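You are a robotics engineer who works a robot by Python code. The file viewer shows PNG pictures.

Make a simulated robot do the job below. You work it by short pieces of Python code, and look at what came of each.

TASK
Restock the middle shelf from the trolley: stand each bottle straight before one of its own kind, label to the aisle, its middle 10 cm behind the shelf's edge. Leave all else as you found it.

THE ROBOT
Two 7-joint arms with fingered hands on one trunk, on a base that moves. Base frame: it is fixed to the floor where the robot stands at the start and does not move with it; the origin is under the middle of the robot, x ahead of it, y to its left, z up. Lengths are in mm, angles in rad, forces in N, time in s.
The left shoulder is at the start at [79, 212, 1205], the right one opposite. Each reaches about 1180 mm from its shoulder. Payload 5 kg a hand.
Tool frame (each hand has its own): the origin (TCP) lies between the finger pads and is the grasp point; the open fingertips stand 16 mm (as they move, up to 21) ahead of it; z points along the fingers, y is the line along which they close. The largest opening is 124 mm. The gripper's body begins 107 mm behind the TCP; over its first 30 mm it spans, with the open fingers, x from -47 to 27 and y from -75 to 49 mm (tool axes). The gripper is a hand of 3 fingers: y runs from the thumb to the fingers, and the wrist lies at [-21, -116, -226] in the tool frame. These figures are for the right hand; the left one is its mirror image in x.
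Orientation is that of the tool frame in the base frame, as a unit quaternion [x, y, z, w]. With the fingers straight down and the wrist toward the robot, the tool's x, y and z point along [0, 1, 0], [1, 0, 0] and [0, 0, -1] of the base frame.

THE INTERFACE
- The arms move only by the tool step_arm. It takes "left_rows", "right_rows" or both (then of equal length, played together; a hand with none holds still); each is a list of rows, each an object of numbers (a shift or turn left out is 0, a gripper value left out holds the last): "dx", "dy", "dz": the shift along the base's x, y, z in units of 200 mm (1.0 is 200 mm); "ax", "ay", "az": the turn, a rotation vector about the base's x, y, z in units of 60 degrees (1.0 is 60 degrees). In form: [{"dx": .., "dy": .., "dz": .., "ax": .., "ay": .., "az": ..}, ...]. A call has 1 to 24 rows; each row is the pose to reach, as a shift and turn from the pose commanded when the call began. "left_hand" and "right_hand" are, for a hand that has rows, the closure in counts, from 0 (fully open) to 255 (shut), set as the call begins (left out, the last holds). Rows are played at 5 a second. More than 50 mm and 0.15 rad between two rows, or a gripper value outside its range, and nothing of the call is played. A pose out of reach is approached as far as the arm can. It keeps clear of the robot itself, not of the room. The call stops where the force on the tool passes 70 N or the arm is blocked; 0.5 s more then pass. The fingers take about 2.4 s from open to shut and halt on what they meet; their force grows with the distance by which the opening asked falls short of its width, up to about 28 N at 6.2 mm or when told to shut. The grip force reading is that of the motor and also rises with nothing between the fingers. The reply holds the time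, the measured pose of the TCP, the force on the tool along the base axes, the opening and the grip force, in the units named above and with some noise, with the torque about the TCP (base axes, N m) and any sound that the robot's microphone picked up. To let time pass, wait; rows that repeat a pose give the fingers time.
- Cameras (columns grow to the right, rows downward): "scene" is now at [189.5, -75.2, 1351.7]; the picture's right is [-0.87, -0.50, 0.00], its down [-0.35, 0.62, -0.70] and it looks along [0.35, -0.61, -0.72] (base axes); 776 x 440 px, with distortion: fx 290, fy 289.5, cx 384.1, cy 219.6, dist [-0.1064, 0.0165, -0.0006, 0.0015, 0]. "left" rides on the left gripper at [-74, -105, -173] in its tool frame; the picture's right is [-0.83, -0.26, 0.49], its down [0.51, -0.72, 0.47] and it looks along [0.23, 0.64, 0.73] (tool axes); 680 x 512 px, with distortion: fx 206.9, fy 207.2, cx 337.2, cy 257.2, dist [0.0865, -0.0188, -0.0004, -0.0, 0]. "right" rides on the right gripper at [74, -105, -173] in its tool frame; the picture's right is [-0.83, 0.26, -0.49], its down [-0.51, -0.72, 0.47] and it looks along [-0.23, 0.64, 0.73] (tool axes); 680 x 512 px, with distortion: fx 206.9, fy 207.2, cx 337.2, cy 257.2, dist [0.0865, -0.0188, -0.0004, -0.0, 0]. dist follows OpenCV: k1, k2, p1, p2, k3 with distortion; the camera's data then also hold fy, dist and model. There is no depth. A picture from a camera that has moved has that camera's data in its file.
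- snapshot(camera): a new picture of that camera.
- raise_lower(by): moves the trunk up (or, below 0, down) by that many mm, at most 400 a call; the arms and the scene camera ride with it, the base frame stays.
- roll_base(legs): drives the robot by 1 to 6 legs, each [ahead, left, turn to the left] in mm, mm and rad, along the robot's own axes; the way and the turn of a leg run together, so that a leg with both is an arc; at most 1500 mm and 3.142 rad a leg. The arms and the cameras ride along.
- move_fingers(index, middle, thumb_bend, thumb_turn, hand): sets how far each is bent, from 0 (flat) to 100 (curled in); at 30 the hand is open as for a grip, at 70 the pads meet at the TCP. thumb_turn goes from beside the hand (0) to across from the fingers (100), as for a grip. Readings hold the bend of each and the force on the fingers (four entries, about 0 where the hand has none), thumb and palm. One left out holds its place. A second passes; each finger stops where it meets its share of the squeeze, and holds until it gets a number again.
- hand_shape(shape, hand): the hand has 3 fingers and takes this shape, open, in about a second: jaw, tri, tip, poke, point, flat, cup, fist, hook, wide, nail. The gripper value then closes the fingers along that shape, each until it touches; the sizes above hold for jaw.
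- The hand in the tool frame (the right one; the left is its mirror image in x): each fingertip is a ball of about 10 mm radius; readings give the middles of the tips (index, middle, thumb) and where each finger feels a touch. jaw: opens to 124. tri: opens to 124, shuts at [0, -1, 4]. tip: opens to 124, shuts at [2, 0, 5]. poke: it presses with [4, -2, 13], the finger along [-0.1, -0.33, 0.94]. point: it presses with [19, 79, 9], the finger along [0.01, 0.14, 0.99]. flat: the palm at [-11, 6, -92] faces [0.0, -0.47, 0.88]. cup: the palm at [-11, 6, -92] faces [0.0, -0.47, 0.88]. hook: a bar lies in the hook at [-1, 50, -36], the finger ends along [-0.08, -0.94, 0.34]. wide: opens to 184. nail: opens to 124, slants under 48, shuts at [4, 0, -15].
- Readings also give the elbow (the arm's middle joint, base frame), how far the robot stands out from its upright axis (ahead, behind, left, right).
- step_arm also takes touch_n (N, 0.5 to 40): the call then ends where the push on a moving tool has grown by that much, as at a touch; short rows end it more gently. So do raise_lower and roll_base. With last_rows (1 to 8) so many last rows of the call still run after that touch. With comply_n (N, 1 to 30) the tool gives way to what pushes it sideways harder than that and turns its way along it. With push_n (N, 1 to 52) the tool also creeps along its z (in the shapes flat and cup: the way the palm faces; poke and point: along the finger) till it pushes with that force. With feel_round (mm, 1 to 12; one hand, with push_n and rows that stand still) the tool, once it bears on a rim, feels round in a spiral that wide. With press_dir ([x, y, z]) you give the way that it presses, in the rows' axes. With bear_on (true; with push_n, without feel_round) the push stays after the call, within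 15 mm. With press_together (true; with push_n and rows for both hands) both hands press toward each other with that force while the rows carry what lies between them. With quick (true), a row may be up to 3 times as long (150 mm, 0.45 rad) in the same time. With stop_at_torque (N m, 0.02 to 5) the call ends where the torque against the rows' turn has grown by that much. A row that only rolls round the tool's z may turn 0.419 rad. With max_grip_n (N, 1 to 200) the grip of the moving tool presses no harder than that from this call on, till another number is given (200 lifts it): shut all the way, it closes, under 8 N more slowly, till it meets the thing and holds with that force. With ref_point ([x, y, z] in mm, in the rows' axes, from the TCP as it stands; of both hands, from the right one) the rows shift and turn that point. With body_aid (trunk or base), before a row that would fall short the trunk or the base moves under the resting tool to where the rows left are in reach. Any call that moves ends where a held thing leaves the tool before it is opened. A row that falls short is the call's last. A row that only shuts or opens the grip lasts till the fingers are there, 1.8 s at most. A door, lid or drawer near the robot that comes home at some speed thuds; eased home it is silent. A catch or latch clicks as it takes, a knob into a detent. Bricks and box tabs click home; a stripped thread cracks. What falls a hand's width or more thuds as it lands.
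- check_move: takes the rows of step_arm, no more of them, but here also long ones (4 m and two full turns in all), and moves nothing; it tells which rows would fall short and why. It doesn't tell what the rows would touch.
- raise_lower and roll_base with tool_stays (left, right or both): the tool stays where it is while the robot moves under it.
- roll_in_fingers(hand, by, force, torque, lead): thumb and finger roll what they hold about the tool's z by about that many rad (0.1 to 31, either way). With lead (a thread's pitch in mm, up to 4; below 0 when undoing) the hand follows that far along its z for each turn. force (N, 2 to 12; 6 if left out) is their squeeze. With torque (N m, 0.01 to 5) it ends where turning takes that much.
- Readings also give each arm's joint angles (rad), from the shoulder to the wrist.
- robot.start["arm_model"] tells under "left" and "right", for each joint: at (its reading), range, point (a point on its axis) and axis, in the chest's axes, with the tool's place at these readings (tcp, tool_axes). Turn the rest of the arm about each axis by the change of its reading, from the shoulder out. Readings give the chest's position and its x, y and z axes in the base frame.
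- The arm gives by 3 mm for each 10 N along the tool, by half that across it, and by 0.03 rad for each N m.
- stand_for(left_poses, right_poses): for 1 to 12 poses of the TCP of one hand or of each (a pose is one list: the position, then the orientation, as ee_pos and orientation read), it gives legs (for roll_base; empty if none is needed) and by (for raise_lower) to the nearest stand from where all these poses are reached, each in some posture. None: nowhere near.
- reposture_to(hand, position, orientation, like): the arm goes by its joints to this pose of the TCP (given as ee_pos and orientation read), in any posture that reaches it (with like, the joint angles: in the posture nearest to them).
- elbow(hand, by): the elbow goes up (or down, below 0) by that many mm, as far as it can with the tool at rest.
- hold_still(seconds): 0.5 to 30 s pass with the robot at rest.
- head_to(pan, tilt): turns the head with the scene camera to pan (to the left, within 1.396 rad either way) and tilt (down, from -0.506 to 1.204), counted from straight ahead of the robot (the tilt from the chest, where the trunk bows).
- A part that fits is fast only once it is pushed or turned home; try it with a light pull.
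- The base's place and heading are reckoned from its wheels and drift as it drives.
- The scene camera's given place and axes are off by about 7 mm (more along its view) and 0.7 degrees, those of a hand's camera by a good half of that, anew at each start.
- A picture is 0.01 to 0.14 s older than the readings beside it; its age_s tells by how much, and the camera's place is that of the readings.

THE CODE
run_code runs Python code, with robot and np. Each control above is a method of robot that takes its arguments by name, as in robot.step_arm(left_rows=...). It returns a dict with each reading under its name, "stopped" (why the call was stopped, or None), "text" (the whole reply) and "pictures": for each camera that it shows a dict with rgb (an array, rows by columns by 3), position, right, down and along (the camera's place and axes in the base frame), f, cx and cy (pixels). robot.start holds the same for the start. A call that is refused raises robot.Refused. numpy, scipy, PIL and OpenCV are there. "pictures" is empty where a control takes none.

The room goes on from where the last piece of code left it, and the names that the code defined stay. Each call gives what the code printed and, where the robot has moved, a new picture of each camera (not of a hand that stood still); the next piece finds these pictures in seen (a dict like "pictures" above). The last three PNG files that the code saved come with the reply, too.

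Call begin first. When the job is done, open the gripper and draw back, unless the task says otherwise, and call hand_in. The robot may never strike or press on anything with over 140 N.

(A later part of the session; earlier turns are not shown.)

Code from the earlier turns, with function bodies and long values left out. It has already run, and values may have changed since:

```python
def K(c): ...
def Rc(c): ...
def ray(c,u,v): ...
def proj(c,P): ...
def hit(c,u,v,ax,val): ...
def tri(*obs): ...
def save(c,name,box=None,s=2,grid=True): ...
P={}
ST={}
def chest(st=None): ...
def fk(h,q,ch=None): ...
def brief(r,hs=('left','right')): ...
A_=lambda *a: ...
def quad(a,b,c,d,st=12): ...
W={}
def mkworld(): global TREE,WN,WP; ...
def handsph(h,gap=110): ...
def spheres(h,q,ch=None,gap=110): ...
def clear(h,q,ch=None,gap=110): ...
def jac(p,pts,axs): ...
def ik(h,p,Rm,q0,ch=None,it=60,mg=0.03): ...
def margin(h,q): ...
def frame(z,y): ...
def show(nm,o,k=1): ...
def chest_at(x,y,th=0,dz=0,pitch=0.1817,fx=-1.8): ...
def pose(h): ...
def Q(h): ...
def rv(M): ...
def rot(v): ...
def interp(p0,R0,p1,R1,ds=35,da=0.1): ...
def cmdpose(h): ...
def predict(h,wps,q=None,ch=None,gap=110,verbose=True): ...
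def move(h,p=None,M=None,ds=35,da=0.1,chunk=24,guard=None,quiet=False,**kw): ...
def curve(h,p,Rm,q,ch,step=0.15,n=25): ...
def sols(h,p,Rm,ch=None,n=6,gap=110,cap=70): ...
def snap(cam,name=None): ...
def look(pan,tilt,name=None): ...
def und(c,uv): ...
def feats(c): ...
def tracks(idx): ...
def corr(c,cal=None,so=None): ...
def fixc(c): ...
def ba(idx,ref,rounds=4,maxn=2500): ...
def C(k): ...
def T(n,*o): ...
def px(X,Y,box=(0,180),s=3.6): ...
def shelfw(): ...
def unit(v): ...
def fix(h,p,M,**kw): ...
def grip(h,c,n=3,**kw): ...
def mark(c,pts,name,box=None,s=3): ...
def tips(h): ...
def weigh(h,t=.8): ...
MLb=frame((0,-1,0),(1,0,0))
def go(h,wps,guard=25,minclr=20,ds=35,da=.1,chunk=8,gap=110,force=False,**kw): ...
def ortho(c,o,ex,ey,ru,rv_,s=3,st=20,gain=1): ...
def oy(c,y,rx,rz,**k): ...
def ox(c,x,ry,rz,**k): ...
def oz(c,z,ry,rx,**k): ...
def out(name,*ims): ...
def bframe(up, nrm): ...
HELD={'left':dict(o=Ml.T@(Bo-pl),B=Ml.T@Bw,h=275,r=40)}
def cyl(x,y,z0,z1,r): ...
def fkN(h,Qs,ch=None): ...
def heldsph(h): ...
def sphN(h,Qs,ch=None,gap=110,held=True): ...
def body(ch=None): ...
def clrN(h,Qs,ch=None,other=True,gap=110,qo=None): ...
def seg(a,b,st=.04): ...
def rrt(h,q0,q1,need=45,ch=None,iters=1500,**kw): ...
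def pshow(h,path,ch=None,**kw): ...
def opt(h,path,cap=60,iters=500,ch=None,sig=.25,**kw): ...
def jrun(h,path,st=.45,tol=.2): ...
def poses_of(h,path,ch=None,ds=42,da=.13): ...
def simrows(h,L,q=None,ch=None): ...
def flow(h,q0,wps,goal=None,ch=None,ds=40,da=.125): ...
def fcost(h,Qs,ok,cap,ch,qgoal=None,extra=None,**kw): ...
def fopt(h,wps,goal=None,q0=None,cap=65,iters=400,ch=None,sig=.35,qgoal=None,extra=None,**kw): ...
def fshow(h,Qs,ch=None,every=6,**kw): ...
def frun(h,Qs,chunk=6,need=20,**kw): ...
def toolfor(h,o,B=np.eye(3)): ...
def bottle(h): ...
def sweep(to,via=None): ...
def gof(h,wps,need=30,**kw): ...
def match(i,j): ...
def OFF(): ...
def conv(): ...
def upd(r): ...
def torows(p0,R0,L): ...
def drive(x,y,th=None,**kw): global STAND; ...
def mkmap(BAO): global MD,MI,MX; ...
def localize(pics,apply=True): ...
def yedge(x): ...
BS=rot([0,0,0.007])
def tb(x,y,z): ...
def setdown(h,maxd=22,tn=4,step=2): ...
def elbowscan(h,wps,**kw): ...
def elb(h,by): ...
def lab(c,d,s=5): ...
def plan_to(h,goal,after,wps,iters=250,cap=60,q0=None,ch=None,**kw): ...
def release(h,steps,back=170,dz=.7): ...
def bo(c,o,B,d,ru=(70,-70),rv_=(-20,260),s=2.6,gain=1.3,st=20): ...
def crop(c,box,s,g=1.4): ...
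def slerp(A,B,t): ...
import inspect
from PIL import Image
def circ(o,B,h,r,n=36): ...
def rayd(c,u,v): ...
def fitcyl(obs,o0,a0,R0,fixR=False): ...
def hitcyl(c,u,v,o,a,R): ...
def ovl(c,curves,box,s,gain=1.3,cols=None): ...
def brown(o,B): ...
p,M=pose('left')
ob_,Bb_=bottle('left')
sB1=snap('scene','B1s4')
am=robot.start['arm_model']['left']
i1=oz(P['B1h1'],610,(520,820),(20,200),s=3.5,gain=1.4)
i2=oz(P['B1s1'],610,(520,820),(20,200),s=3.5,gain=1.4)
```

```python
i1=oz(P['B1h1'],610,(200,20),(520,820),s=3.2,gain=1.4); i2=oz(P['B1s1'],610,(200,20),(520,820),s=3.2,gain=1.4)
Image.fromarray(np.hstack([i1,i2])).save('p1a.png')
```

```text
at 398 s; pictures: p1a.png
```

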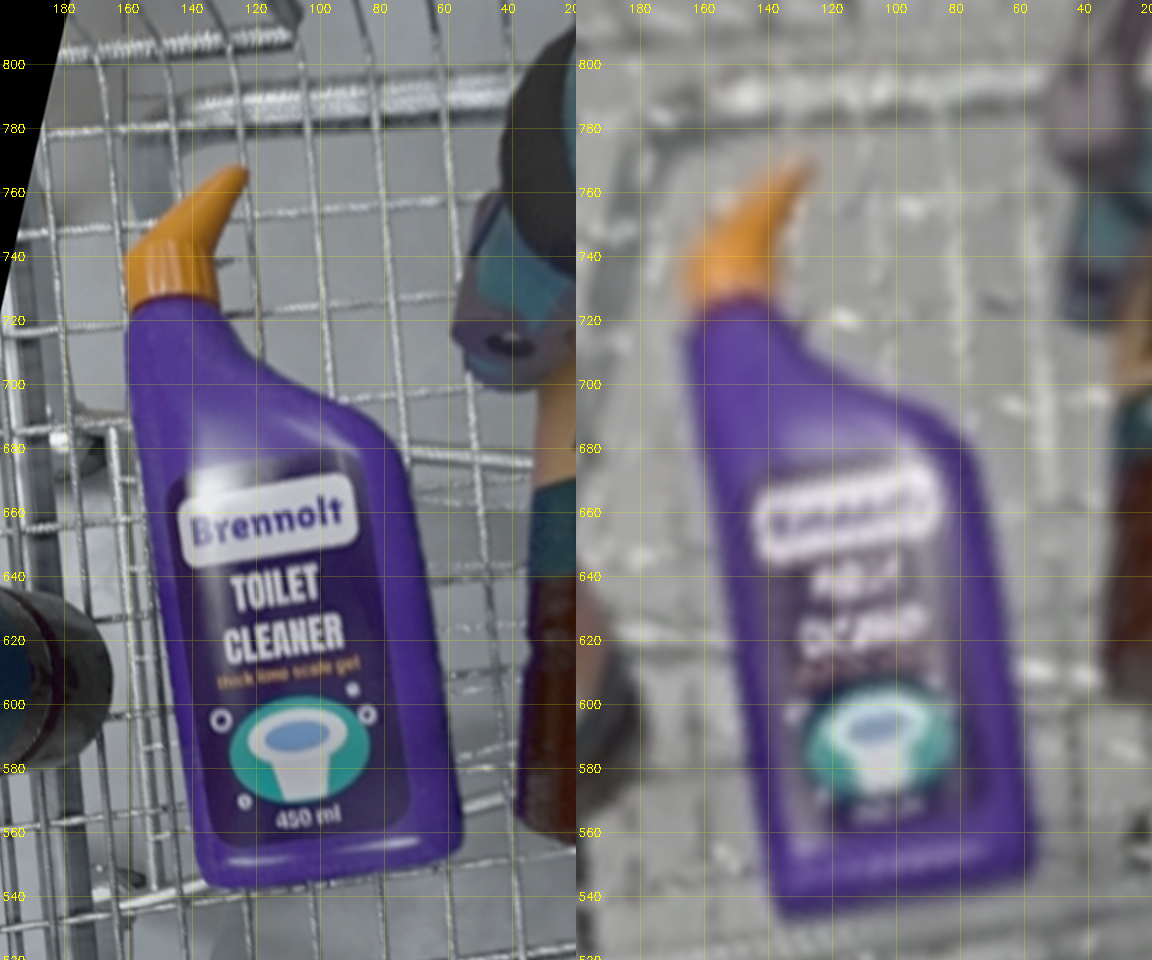

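```python
oP=np.array([547,97.5,591.]); BP=bframe((np.cos(.135),np.sin(.135),-.01),(0,.1,1))
MP=BP@MLb; pP=oP+BP[:,2]*100
print(pP,MP)
show('grip',sols('left',pP,MP,n=16,gap=103),5)
pA=pP+np.array([0,0,260.])
show('above',sols('left',pA,MP,n=16,gap=103),5)
chP=chest_at(-190,250,-.8)
pS=np.array([33.5,yedge(33.5)-100,1110.]);MS=BS@MLb
show('slot',sols('left',pS,MS,ch=chP,n=16,gap=103),5)
show('slot from here',sols('left',pS,MS,n=16,gap=103),5)
print(Q('left'))
```

```text
[646.085 110.958 590.   ] [[-0.991 -0.135  0.003]
 [-0.135  0.986 -0.099]
 [ 0.01  -0.099 -0.995]]
grip clr 84 upper-handle (hand 6 hand-B2) q [ 1.18  0.69 -2.    1.5  -1.84  1.31  0.35] elb [ 717.  315. 1144.]
grip clr 115 fore-near (hand 6 hand-B2) q [ 1.32  0.62 -2.23  1.5   1.43 -1.17 -2.76] elb [ 728.  272. 1177.]
grip clr -40 fore-near (hand 6 hand-B2) q [ 0.2  -0.12  0.16  1.5  -0.51 -1.89  2.29] elb [291. 281. 891.]
grip clr -36 fore-flap (hand 6 hand-B2) q [ 0.29  0.41 -0.5   1.5   0.31 -1.95  2.91] elb [477. 416. 927.]
grip clr -42 fore-near (hand 6 hand-B2) q [ 0.2  -0.11  0.15  1.5   2.64  1.89 -0.84] elb [294. 285. 891.]
above clr 205 fore-handle (hand 86 hand-B2) q [ 1.69  0.89 -2.15  2.   -1.61  1.49  0.49] elb [ 771.  365. 1325.]
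above clr 205 fore-handle (hand 86 hand-B2) q [ 1.69  0.89 -2.15  2.01  1.53 -1.49 -2.65] elb [ 771.  365. 1326.]
slot clr 86 fore-mid (hand 35 hand-P2) q [ 1.05  0.09 -1.52  1.79  2.46  1.52 -0.12] elb [ 235.  125. 1059.]
slot clr 86 fore-mid (hand 35 hand-P2) q [ 0.57 -0.05 -1.06  1.79 -1.   -1.11  2.65] elb [ 70. 204. 932.]
slot clr 86 fore-mid (hand 35 hand-P2) q [ 1.6  -0.03 -2.05  1.79 -0.18 -1.78 -2.72] elb [ 267.   15. 1276.]
slot clr 86 fore-mid (hand 35 hand-P2) q [ 2.02 -0.37 -2.44  1.79 -2.78  1.73  1.01] elb [ 133.  -59. 1455.]
slot from here none
[ 1.51   0.401 -1.941  2.403 -0.564 -1.101  0.169]
at 398 s; pictures: none, as the robot has not moved
```

```python
Qs=plan_to('left',[(pA,MP)],[(pP+np.array([0,0,100.]),MP),(pP,MP)],[np.array([1.65,.9,-2.0,2.4,0.2,-1.1,-1.0]),np.array([1.69,.89,-2.15,2.01,1.53,-1.49,-2.65])],iters=150,gap=103)
```

```text
t 26 cost 9.8 ok True
0 clr 120 [ 1.51  0.4  -1.94  2.4  -0.56 -1.1   0.17] tcp [ 291. -252. 1148.] elb [ 711.  147. 1246.]
4 clr 70 [ 1.61  0.53 -1.94  2.38 -0.34 -1.29  0.04] tcp [ 450. -247. 1146.] elb [ 742.  196. 1294.]
8 clr 94 [ 1.72  0.67 -1.95  2.36 -0.07 -1.45 -0.11] tcp [ 599. -194. 1149.] elb [ 763.  257. 1341.]
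12 clr 127 [ 1.83  0.75 -2.    2.33  0.31 -1.49 -0.35] tcp [ 681. -129. 1121.] elb [ 770.  294. 1380.]
16 clr 175 [ 1.91  0.74 -2.05  2.27  0.75 -1.44 -0.7 ] tcp [ 692.  -85. 1074.] elb [ 768.  295. 1409.]
20 clr 158 [ 1.95  0.75 -2.07  2.2   1.2  -1.38 -1.12] tcp [ 669.  -47. 1038.] elb [ 767.  301. 1424.]
24 clr 126 [ 1.94  0.78 -2.01  2.14  1.63 -1.34 -1.59] tcp [ 614.  -26. 1023.] elb [ 769.  315. 1418.]
28 clr 123 [ 1.87  0.84 -1.9   2.09  2.01 -1.36 -2.06] tcp [ 550.  -21. 1040.] elb [ 772.  339. 1394.]
32 clr 130 [ 1.78  0.9  -1.83  2.05  2.19 -1.44 -2.44] tcp [ 530.   -3. 1048.] elb [ 773.  367. 1368.]
36 clr 115 [ 1.73  0.91 -1.99  2.04  1.82 -1.52 -2.58] tcp [596.  62. 935.] elb [ 772.  371. 1344.]
39 clr 84 [ 1.66  0.89 -2.13  2.01  1.52 -1.51 -2.65] tcp [646. 111. 850.] elb [ 770.  369. 1320.]
min clr 59 at 3 minmargin 0.11 maxstep 0.12
after True
0 clr 84 [ 1.66  0.89 -2.13  2.01  1.52 -1.51 -2.65] tcp [646. 111. 850.] elb [ 770.  369. 1320.]
4 clr 26 [ 1.48  0.78 -2.17  1.79  1.43 -1.35 -2.69] tcp [646. 111. 722.] elb [ 759.  327. 1251.]
8 clr 2 [ 1.29  0.64 -2.18  1.5   1.4  -1.21 -2.77] tcp [646. 111. 590.] elb [ 726.  284. 1169.]
min clr 2 at 8 minmargin 0.24 maxstep 0.08
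at 398 s; pictures: none, as the robot has not moved
```

```python
ok=frun('left',Qs,need=25,gap=103)
look(0.45,1.0)
c1=snap('left','P1a'); s1=snap('scene','P1sa')
pl,Ml=pose('left')
ok=gof('left',[(pP+np.array([0,-15,150.]),MP)],need=15,ds=25,gap=103)
c2=snap('left','P1b')
Image.fromarray(np.hstack([oz(c1,610,(260,20),(520,800),s=2.6,gain=1.4),oz(c2,610,(260,20),(520,800),s=2.6,gain=1.4)])).save('p1a.png')
```

```text
t 409.2 stopped None base [127.7, 217.1, -0.7983] chest [127.7, 218.5, 1371.5] trunk [-549.0, 14.0]
left [645.7, 112.0, 851.1] [-0.0648, 0.9965, -0.0521, -0.0043] F [0.3, -0.6, 0.0] T [0.0, 0.02, 0.01] gap 101.7 gf 0.1 ff [0.0, 0.1, 0.0, 0.0, 0.1, 0.0] 
   q [1.651, 0.901, -2.107, 2.004, 1.517, -1.518, -2.665] elb [770.8, 375.8, 1314.0]
   clr [87.] dq [-0.01  0.01  0.02 -0.   -0.   -0.01 -0.01]
plan ok True clr 46 margin 0.31 q [ 1.49  0.77 -2.14  1.79  1.45 -1.39 -2.69] elb [ 758.  323. 1257.]
t 411.8 stopped None base [127.7, 217.0, -0.7983] chest [127.6, 218.2, 1371.6] trunk [-549.0, 14.0]
left [645.0, 96.7, 740.0] [-0.0658, 0.9965, -0.0511, -0.0053] F [0.0, 0.5, 0.9] T [-0.02, 0.03, -0.01] gap 101.7 gf 0.0 ff [0.1, 0.0, 0.1, 0.0, 0.0, 0.1] 
   q [1.499, 0.773, -2.142, 1.803, 1.454, -1.384, -2.691] elb [758.8, 322.9, 1257.1]
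   clr 42 hand-B2
at 412 s; pictures: scene, left, p1a.png
```

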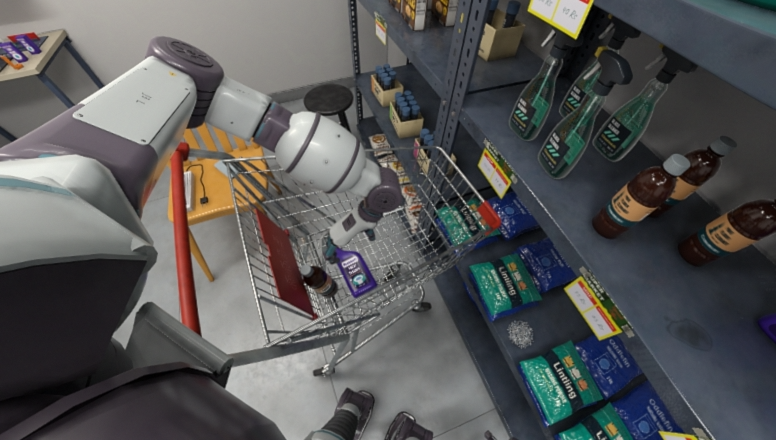

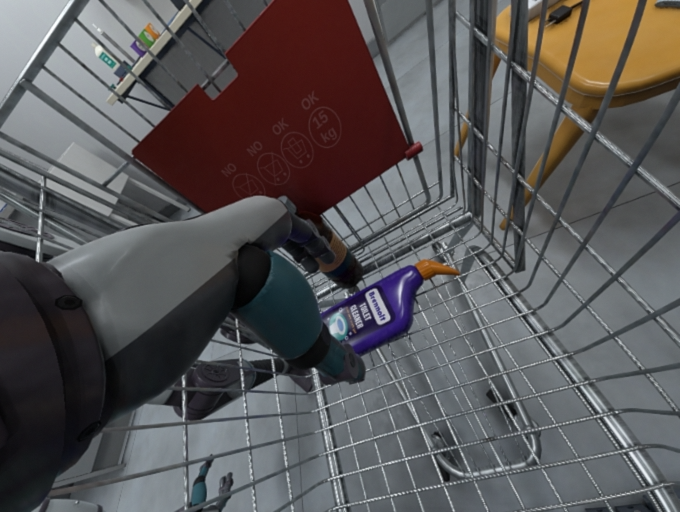

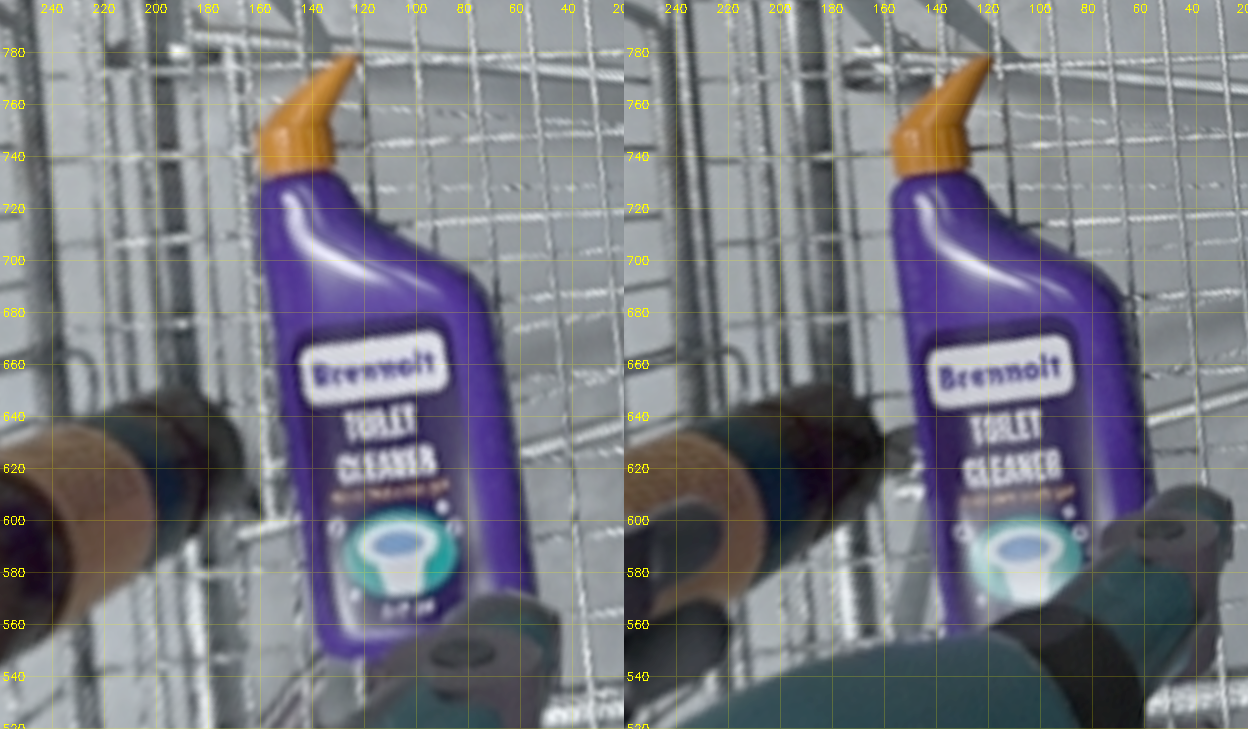

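```python
oP=np.array([547,97.5,591.]); pP=oP+BP[:,2]*105
grip('left',49,n=2)
ok=gof('left',[(pP+np.array([0,0,45.]),MP)],need=0,ds=20,gap=100)
fix('left',pP+np.array([0,0,45.]),MP)
c3=snap('left','P1c')
tp=tips('left');print(tp)
Image.fromarray(ovl(c3,[[t,t-np.array([0,0,45.])] for t in tp],(230,170,470,420),4)).save('a.png')
```

```text
t 412.3 stopped None base [127.7, 217.0, -0.7983] chest [127.5, 218.1, 1371.6] trunk [-549.0, 14.0]
left [644.5, 97.1, 739.8] [-0.0658, 0.9965, -0.0511, -0.0053] F [0.6, 0.9, -0.5] T [0.0, 0.0, -0.03] gap 100.6 gf 0.1 ff [0.0, 0.0, 0.0, 0.1, 0.0, 0.1] 
   q [1.499, 0.775, -2.142, 1.803, 1.452, -1.384, -2.691] elb [757.7, 325.7, 1256.0]
   tips [[-8.0, 59.6, 4.3], [14.5, 61.1, 4.1], [0.4, -60.0, 4.0]]
["left joints allow a turn about the tool's z of: [0.873, -2.618]"]
plan ok True clr 12 margin 0.25 q [ 1.35  0.69 -2.17  1.59  1.4  -1.26 -2.75] elb [ 738.  301. 1198.]
t 414.0 stopped None base [127.7, 217.0, -0.7983] chest [127.4, 218.2, 1371.7] trunk [-549.0, 14.0]
left [650.5, 111.7, 636.9] [-0.0658, 0.9965, -0.0511, -0.0053] F [0.8, 0.1, -0.3] T [0.0, 0.01, 0.0] gap 100.5 gf 0.0 ff [0.1, 0.3, 0.0, 0.0, 0.0, 0.0] 
   q [1.346, 0.7, -2.157, 1.6, 1.4, -1.264, -2.754] elb [742.1, 303.5, 1197.0]
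   clr 7 hand-B2
[array([651.751, 171.648, 623.972]), array([628.479, 169.112, 623.433]), array([659.1  ,  52.561, 635.767])]
at 414 s; pictures: scene, left, a.png
```

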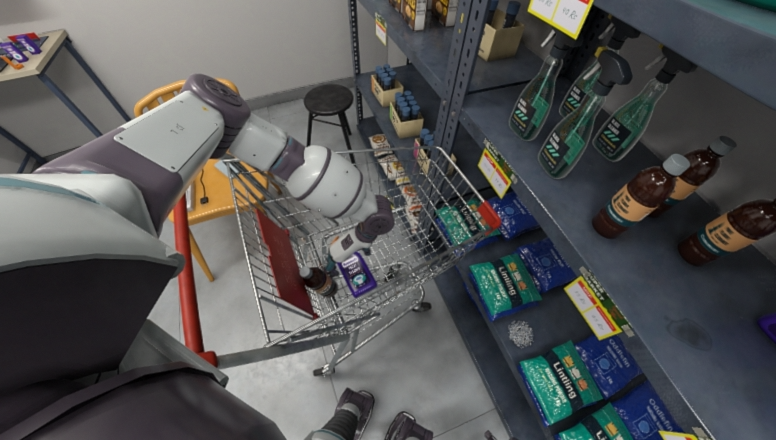

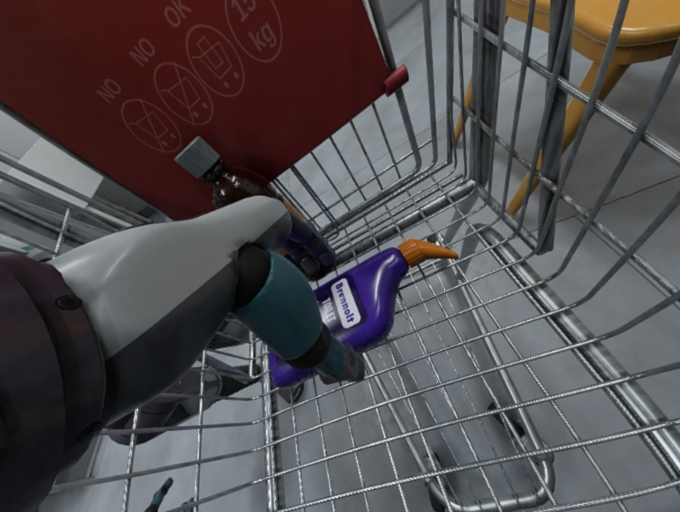

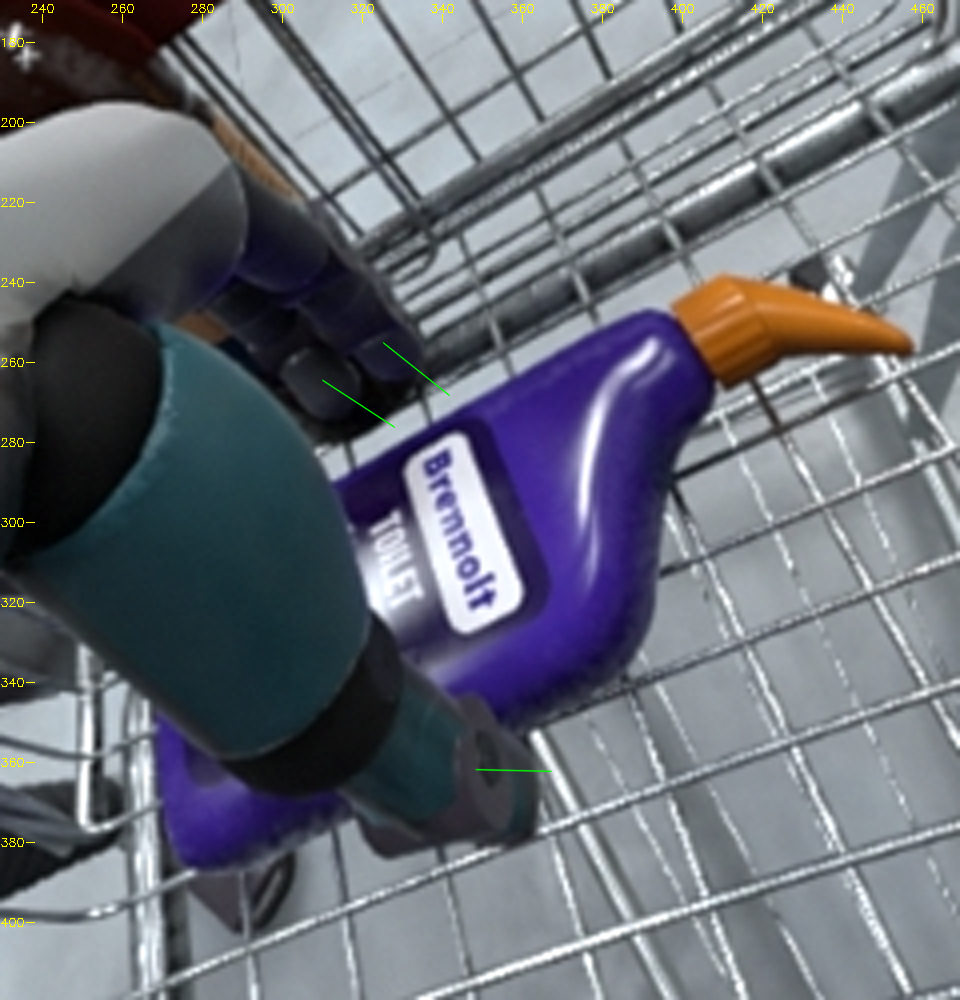

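```python
r=move('left',pP+np.array([0,0,-1.]),MP,ds=4,touch_n=2.5)
print(pose('left')[0],tips('left'))
c4=snap('left','P1d')
Image.fromarray(ovl(c4,[],(230,170,490,420),4)).save('a.png')
```

```text
STOP stopped in row 6 (left hand): the force on the tool changed by as much as was asked; the commanded pose now lies on the row's line, as far along as the tool got err 30.0 0.007
left joints allow a turn about the tool's z of: [1.047, -3.84]
stopped in row 6 (left hand): the force on the tool changed by as much as was asked; the commanded pose now lies on the row's line, as far along as the tool got
t 416.1 stopped stopped in row 6 (left hand): the force on the tool changed by as much as was asked; the commanded pose now lies on the row's line, as far along as the tool got base [127.7, 217.1, -0.7983] chest [128.0, 216.5, 1369.5] trunk [-549.0, 14.0]
left [649.9, 111.7, 618.9] [-0.0658, 0.9967, -0.047, -0.0003] F [0.8, -2.2, 0.7] T [0.07, -0.03, 0.02] gap 100.5 gf 0.0 ff [0.0, 1.3, 0.0, 0.1, 0.1, 0.0] 
   q [1.328, 0.672, -2.168, 1.559, 1.396, -1.248, -2.754] elb [733.4, 293.7, 1184.3]
[649.9 111.7 618.9] [array([650.035, 171.167, 608.983]), array([625.554, 167.843, 608.254]), array([657.398,  52.057, 620.54 ])]
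at 416 s; pictures: scene, left, a.png
```

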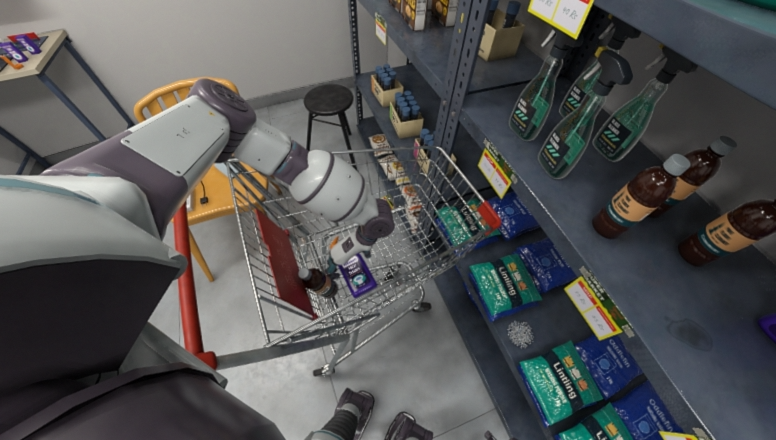

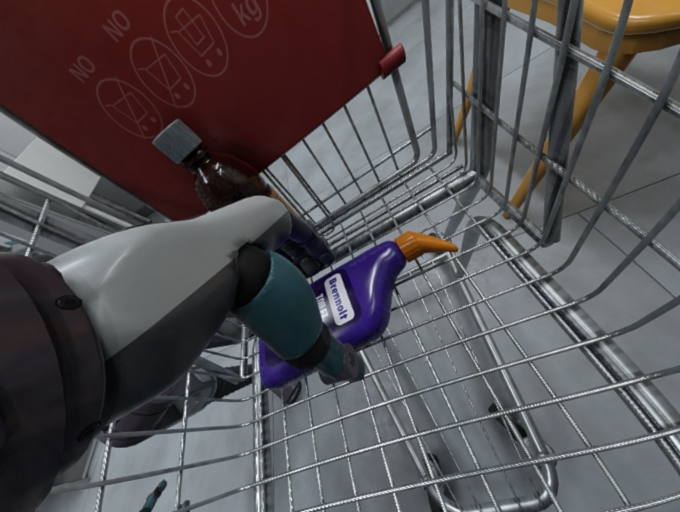

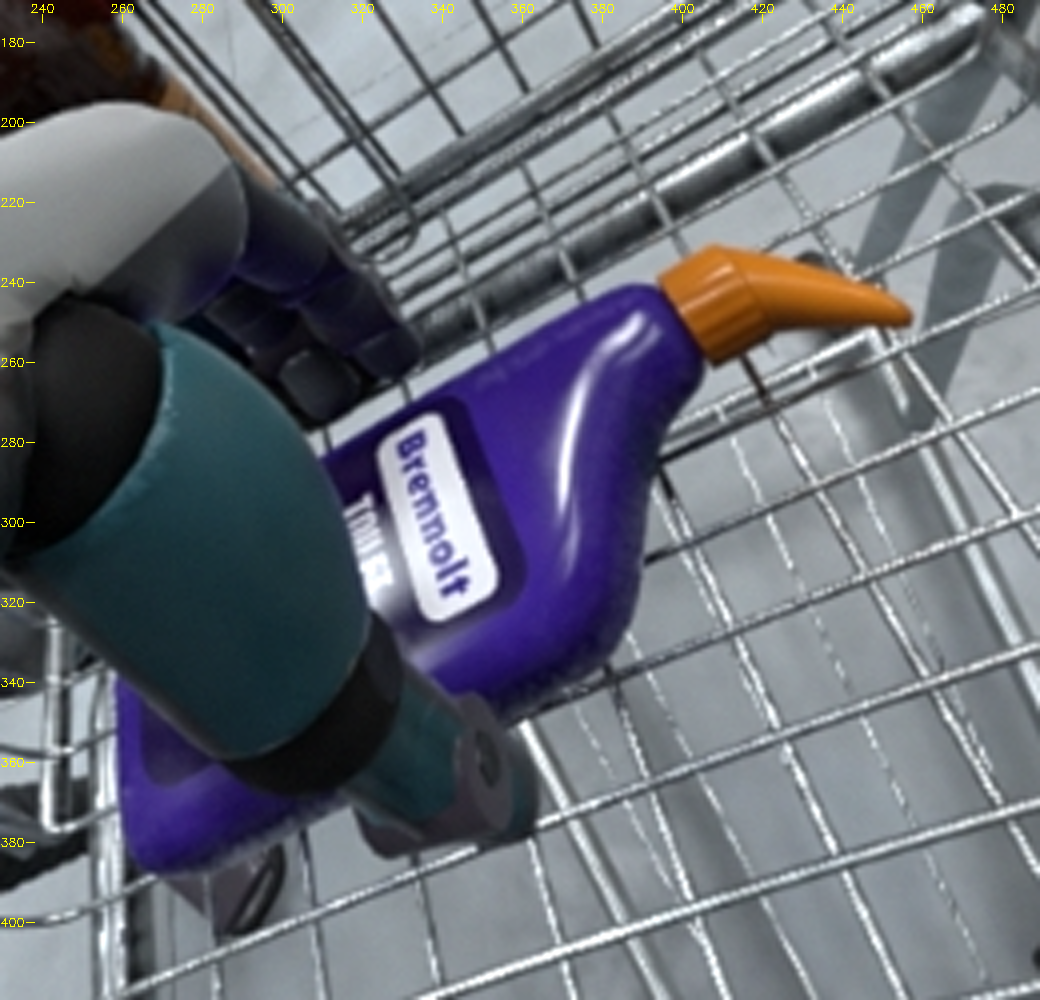

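```python
p,M=pose('left')
pP2=pP+np.array([4,-3.5,-1.])
r=move('left',np.array([pP2[0],pP2[1],p[2]]),MP,ds=3,quiet=True)
r=move('left',pP2,MP,ds=4,touch_n=2.5)
print(pose('left')[0],tips('left'))
c4=snap('left','P1d')
Image.fromarray(ovl(c4,[],(230,170,490,420),4)).save('a.png')
```

```text
STOP stopped in row 8 (left hand): the force on the tool changed by as much as was asked; the commanded pose now lies on the row's line, as far along as the tool got err 1.5 0.001
left joints allow a turn about the tool's z of: [1.047, -4.014]
stopped in row 8 (left hand): the force on the tool changed by as much as was asked; the commanded pose now lies on the row's line, as far along as the tool got
t 419.6 stopped stopped in row 8 (left hand): the force on the tool changed by as much as was asked; the commanded pose now lies on the row's line, as far along as the tool got base [127.7, 217.1, -0.7983] chest [128.0, 216.5, 1369.5] trunk [-549.0, 15.0]
left [655.9, 109.0, 588.1] [-0.0678, 0.9965, -0.049, -0.0013] F [0.8, -0.9, 1.0] T [0.08, 0.07, -0.03] gap 100.5 gf 0.1 ff [0.1, 1.8, 0.0, 0.1, 0.0, 0.0] 
   q [1.279, 0.642, -2.152, 1.471, 1.4, -1.218, -2.793] elb [725.9, 287.1, 1167.9]
[655.9 109.  588.1] [array([655.783, 168.425, 577.937]), array([633.24 , 164.885, 576.485]), array([663.635,  49.394, 589.972])]
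at 420 s; pictures: scene, left, a.png
```

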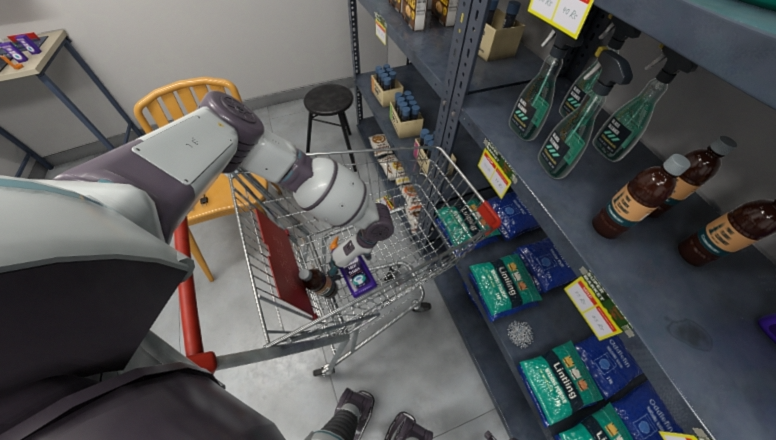

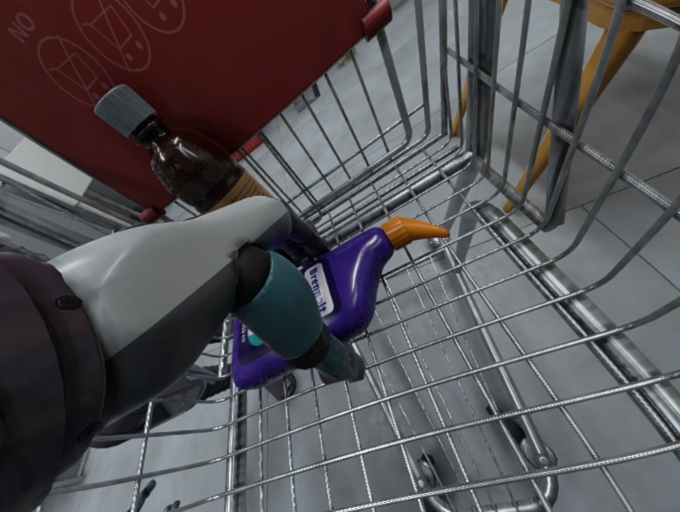

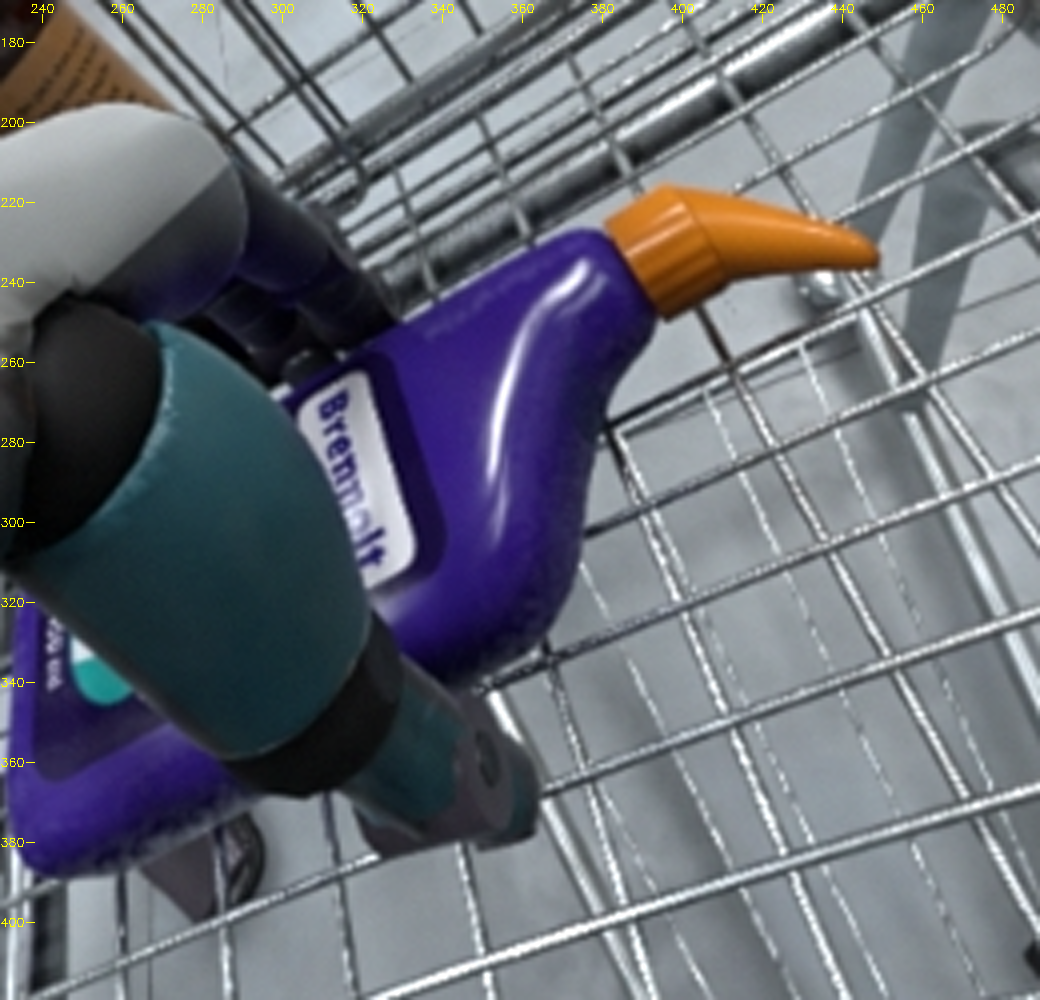

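```python
grip('left',255,n=6)
pl,Ml=pose('left')
HELD['left']=dict(o=Ml.T@(oP-pl),B=Ml.T@BP,h=234,r=42)
print(HELD['left'], ST.get('left_touch') if isinstance(ST,dict) else None)
r=move('left',pl+np.array([0,-4,25]),Ml,ds=5,quiet=True)
_=weigh('left')
r=move('left',pl+np.array([0,-25,80]),Ml,ds=10,quiet=True)
w=weigh('left');print(w['left_mean force'],w['left_touch'],w['left_fingertips'])
c5=snap('left','P1e');s5=snap('scene','P1se')
```

```text
t 421.8 stopped None base [127.7, 217.1, -0.7983] chest [128.3, 216.7, 1369.5] trunk [-549.0, 15.0]
left [656.2, 108.6, 587.2] [-0.0688, 0.9962, -0.053, -0.0013] F [0.4, 0.3, -0.2] T [-0.08, 0.05, -0.01] gap 79.1 gf 27.9 ff [18.1, 8.8, 0.0, 0.1, 27.6, 0.0] 
   q [1.278, 0.644, -2.154, 1.473, 1.396, -1.215, -2.791] elb [724.6, 286.2, 1165.7]
   tips [[-8.0, 49.5, 5.6], [15.9, 50.0, 5.0], [-0.2, -51.1, 4.8]]
["left joints allow a turn about the tool's z of: [1.047, -4.014]"]
{'o': array([109.723,   3.651,  -3.118]), 'B': array([[-0.002, -0.   , -1.   ],
       [ 1.   , -0.007, -0.002],
       [-0.007, -1.   ,  0.   ]]), 'h': 234, 'r': 42} [[-7.6, 43.4, 1.1], [16.5, 43.9, 1.8], [0.1, -44.4, 3.2]]
left F [-0.4, -0.6, -6.0] T [-0.02, -0.13, 0.01] gap 79.5 ff [16.0, 10.3, 0.0, 0.1, 27.3, 0.0] [656.2, 104.9, 613.3]
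left F [-0.6, -0.6, -5.8] T [0.01, -0.16, 0.03] gap 79.1 ff [15.9, 10.2, 0.1, 0.1, 27.0, 0.0] [656.0, 84.3, 667.7]
[-0.16, -0.07, -5.57] [[-8.1, 44.1, -0.7], [15.9, 43.9, 2.2], [-0.1, -44.4, 4.4]] [[-8.0, 49.5, 5.6], [14.4, 49.8, 5.3], [-0.2, -51.1, 4.8]]
at 427 s; pictures: scene, left
```

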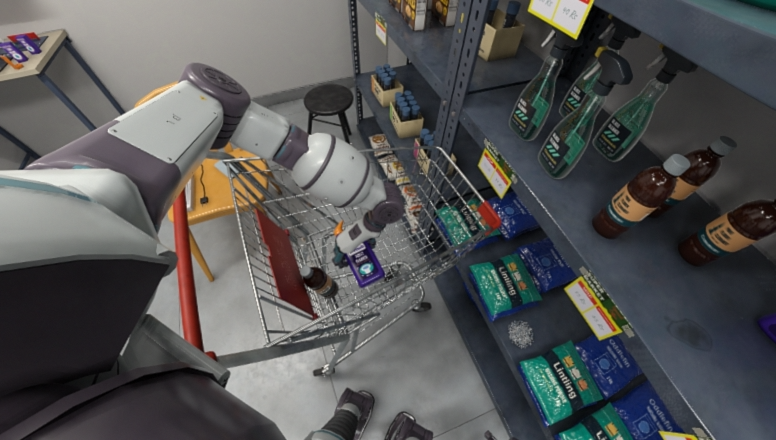

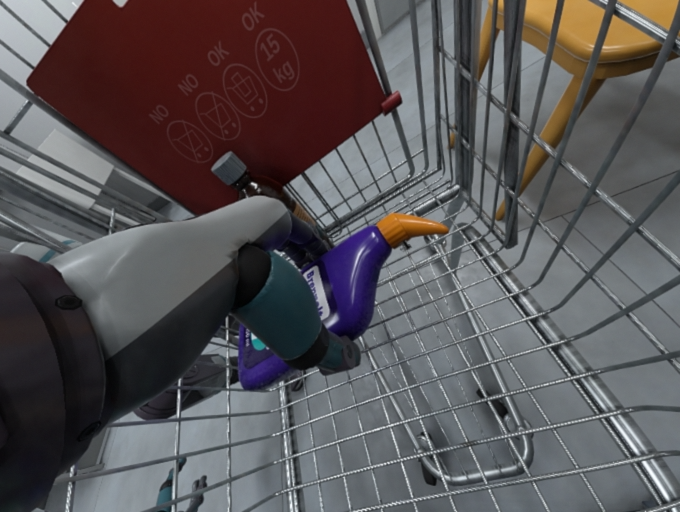

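```python
for st_ in [(-190,250,-.8),(-150,280,-.8),(-100,290,-.8)]:
    chP=chest_at(*st_)
    for y in (-200,-300,-405):
        g=tb(33.5,y,1035)
        qq=ik('left',g[0],g[1],np.array([1.6,-.03,-2.05,1.79,-.18,-1.78,-2.72]),chP) if False else None
        S=sols('left',g[0],g[1],ch=chP,n=14,gap=80)
        S=[s_ for s_ in S if s_[3][6]<-1.5 and s_[3][5]<0]
        show(f'{st_} {y}',S,2)
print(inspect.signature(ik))
```

```text
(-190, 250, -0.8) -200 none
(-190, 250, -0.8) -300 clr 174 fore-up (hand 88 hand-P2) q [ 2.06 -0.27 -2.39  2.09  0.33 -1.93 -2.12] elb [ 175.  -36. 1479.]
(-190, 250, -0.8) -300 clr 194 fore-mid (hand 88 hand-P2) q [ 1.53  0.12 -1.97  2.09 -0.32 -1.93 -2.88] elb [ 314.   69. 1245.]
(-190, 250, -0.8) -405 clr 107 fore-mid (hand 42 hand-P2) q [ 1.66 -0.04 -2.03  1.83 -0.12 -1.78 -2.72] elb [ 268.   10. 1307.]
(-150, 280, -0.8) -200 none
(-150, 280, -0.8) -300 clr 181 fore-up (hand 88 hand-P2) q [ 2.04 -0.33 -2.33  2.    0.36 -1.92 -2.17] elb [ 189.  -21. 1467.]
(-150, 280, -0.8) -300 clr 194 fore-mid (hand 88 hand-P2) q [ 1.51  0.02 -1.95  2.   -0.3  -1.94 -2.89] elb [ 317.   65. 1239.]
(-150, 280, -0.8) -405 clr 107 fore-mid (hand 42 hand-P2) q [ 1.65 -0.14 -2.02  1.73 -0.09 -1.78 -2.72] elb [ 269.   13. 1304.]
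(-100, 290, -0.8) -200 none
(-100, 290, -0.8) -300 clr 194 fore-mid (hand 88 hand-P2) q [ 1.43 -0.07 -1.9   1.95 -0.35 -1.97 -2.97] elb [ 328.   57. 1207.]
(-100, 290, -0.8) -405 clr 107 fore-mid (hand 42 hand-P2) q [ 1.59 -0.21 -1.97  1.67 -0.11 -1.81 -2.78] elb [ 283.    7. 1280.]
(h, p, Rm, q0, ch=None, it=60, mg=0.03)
at 427 s; pictures: none, as the robot has not moved
```

```python
q0=np.array([1.6,-.03,-2.05,1.79,-.18,-1.78,-2.72])
for st_ in [(-270,230,-.8),(-330,210,-.8),(-270,200,-.6),(-330,170,-.6)]:
    chP=chest_at(*st_)
    for y in (-200,-300,-405):
        g=tb(33.5,y,1035)
        res=ik('left',g[0],g[1],q0,chP)
        q=res[0] if isinstance(res,tuple) else res
        print(st_,y,res if q is None else (np.round(res[0],2),res[1:]) if isinstance(res,tuple) else q.round(2))
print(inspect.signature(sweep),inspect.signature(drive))
```

```text
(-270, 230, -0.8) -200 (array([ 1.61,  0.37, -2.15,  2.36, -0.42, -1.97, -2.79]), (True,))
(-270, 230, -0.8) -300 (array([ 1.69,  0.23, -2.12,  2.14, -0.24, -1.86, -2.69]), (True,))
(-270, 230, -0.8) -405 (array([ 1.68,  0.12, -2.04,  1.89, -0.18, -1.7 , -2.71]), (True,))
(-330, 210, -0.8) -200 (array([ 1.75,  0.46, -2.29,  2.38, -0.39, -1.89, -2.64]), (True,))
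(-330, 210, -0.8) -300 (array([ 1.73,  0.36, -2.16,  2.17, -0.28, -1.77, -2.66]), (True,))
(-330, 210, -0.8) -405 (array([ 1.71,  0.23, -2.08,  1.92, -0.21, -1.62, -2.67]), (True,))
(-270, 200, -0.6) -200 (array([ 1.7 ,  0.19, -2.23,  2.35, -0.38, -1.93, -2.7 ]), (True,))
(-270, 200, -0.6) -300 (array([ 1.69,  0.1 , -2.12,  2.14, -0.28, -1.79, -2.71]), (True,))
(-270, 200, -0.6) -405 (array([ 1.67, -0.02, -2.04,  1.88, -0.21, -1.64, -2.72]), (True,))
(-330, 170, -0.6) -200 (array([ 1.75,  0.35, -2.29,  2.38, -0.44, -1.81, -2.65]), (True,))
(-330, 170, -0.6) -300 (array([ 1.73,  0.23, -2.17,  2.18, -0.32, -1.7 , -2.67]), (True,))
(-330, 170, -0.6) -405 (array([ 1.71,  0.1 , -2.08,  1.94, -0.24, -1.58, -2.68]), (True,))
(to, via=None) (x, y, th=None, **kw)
at 427 s; pictures: none, as the robot has not moved
```

```python
pl,Ml=pose('left')
ok=gof('left',[(np.array([660,70,860.]),Ml)],need=15,ds=22,gap=80)
gc=toolfor('left',np.array([420,-190,1050.]),rot([0,0,-.3])@BS)
res=ik('left',gc[0],gc[1],np.array([1.61,.37,-2.15,2.36,-.42,-1.8,-2.79]));print(res)
Qs=plan_to('left',[gc],[],[np.array([1.8,.8,-2.1,2.2,.6,-1.5,-2.65]),res[0]],iters=150,gap=80)
```

```text
plan ok True clr 44 margin 0.26 q [ 1.66  0.84 -2.07  1.93  1.56 -1.55 -2.68] elb [ 770.  342. 1317.]
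t 429.3 stopped None base [127.7, 217.1, -0.7983] chest [130.1, 216.0, 1367.5] trunk [-549.0, 15.0]
left [660.7, 69.9, 861.1] [-0.0688, 0.9963, -0.052, 0.0017] F [-0.4, 0.3, -5.3] T [0.01, -0.18, -0.02] gap 78.6 gf 28.1 ff [15.5, 10.2, 0.0, 0.1, 26.6, 0.0] 
   q [1.66, 0.838, -2.065, 1.929, 1.56, -1.55, -2.676] elb [768.7, 342.1, 1316.7]
   clr 121 hand-B2
(array([ 1.724,  0.523, -2.259,  2.459, -0.569, -1.633, -2.741]), True)
t 12 cost 4.9 ok True
0 clr 76 [ 1.66  0.84 -2.06  1.93  1.56 -1.55 -2.68] tcp [661.  70. 859.] elb [ 772.  342. 1315.]
4 clr 68 [ 1.71  0.81 -2.1   2.07  1.14 -1.44 -2.67] tcp [677.  -8. 882.] elb [ 773.  329. 1331.]
8 clr 77 [ 1.75  0.8  -2.12  2.22  0.72 -1.34 -2.68] tcp [647. -94. 940.] elb [ 773.  321. 1344.]
12 clr 83 [ 1.76  0.73 -2.16  2.29  0.26 -1.36 -2.69] tcp [ 608. -168. 1013.] elb [ 771.  291. 1348.]
16 clr 63 [ 1.77  0.65 -2.19  2.34 -0.22 -1.45 -2.68] tcp [ 540. -218. 1110.] elb [ 764.  253. 1349.]
20 clr 90 [ 1.74  0.56 -2.23  2.42 -0.56 -1.58 -2.72] tcp [ 446. -207. 1174.] elb [ 754.  214. 1337.]
21 clr 94 [ 1.71  0.53 -2.25  2.46 -0.57 -1.63 -2.75] tcp [ 416. -192. 1160.] elb [ 749.  200. 1324.]
min clr 63 at 16 minmargin 0.05 maxstep 0.12
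at 429 s; pictures: scene, left
```

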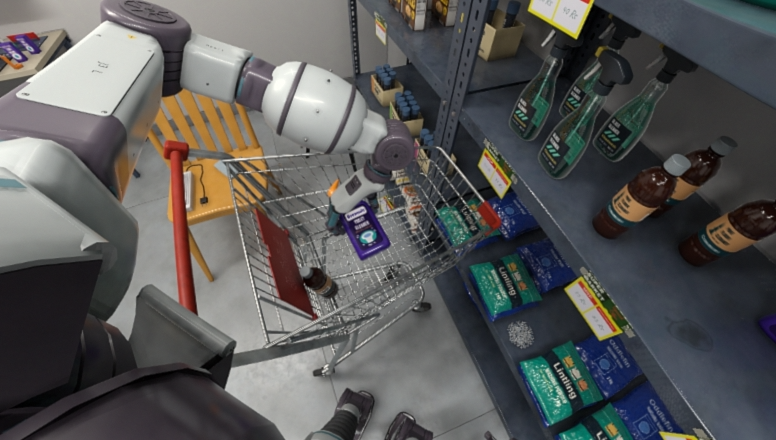

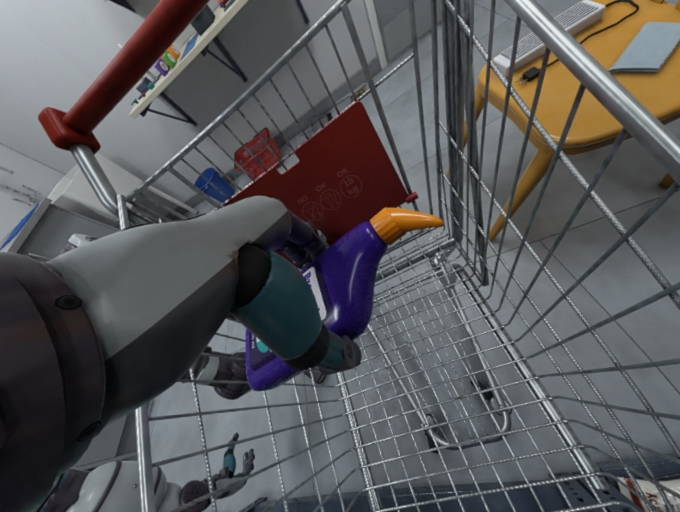

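```python
ok=frun('left',Qs,need=25,gap=80)
look(0.1,0.65)
w=weigh('left');print(w['left_mean force'],w['left_touch'],w['left_fingertips'])
c5=snap('left','P1f');s5=snap('scene','P1sf')
```

```text
t 436.1 stopped None base [127.7, 217.0, -0.7983] chest [130.7, 216.7, 1368.8] trunk [-549.0, 15.0]
left [413.9, -193.1, 1158.9] [-0.5664, -0.423, 0.5705, -0.4181] F [-0.3, 0.5, -5.3] T [-0.01, 0.0, -0.03] gap 76.0 gf 28.5 ff [14.3, 9.4, 0.0, 0.0, 26.0, 0.0] 
   q [1.712, 0.527, -2.248, 2.456, -0.567, -1.627, -2.744] elb [746.8, 200.8, 1326.6]
   clr [94.] dq [ 0.   -0.   -0.   -0.    0.01 -0.    0.01]
left F [1.0, 0.0, -5.8] T [0.01, -0.01, 0.0] gap 76.2 ff [14.5, 8.8, 0.0, 0.1, 25.9, 0.0] [413.8, -192.9, 1159.1]
[-0.11, -0.04, -5.27] [[-7.4, 43.2, -4.1], [17.1, 44.3, 2.1], [-0.4, -42.8, 3.2]] [[-8.1, 46.2, 5.3], [15.8, 50.2, 5.5], [-0.2, -50.5, 4.0]]
at 438 s; pictures: scene, left
```

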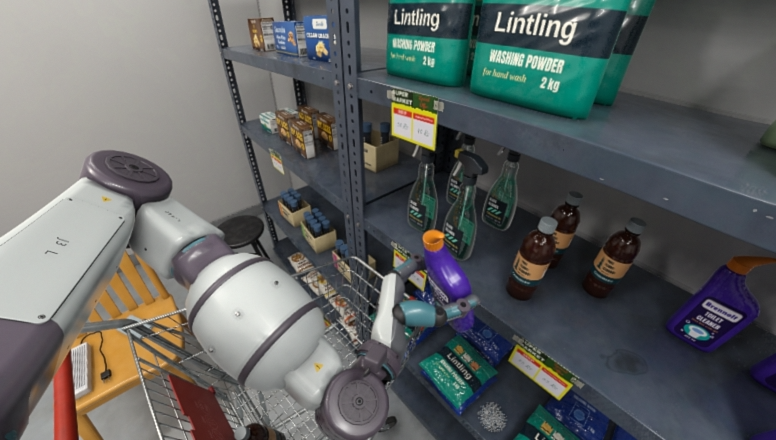

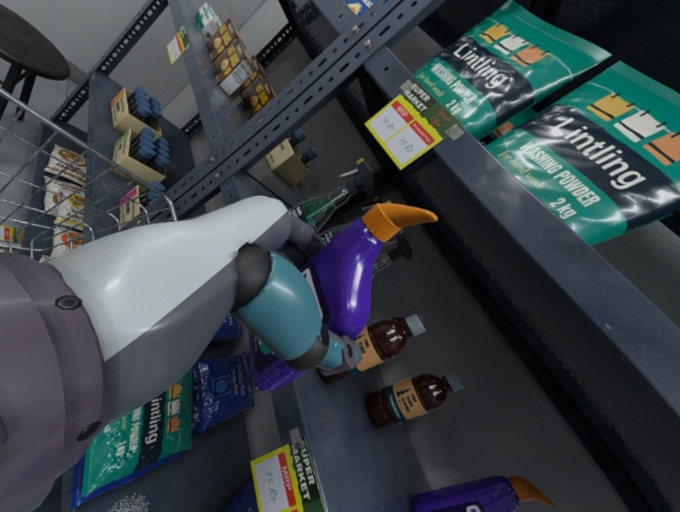

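```python
Image.fromarray(ovl(c5,[],(230,180,460,410),4,gain=1.5)).save('a.png')
Image.fromarray(ovl(s5,[],(390,215,500,345),8,gain=1.5)).save('b.png')
Image.fromarray(ovl(P['P1d'],[],(220,180,460,410),4,gain=1.5)).save('c.png')
```

```text
at 438 s; pictures: a.png, b.png, c.png
```

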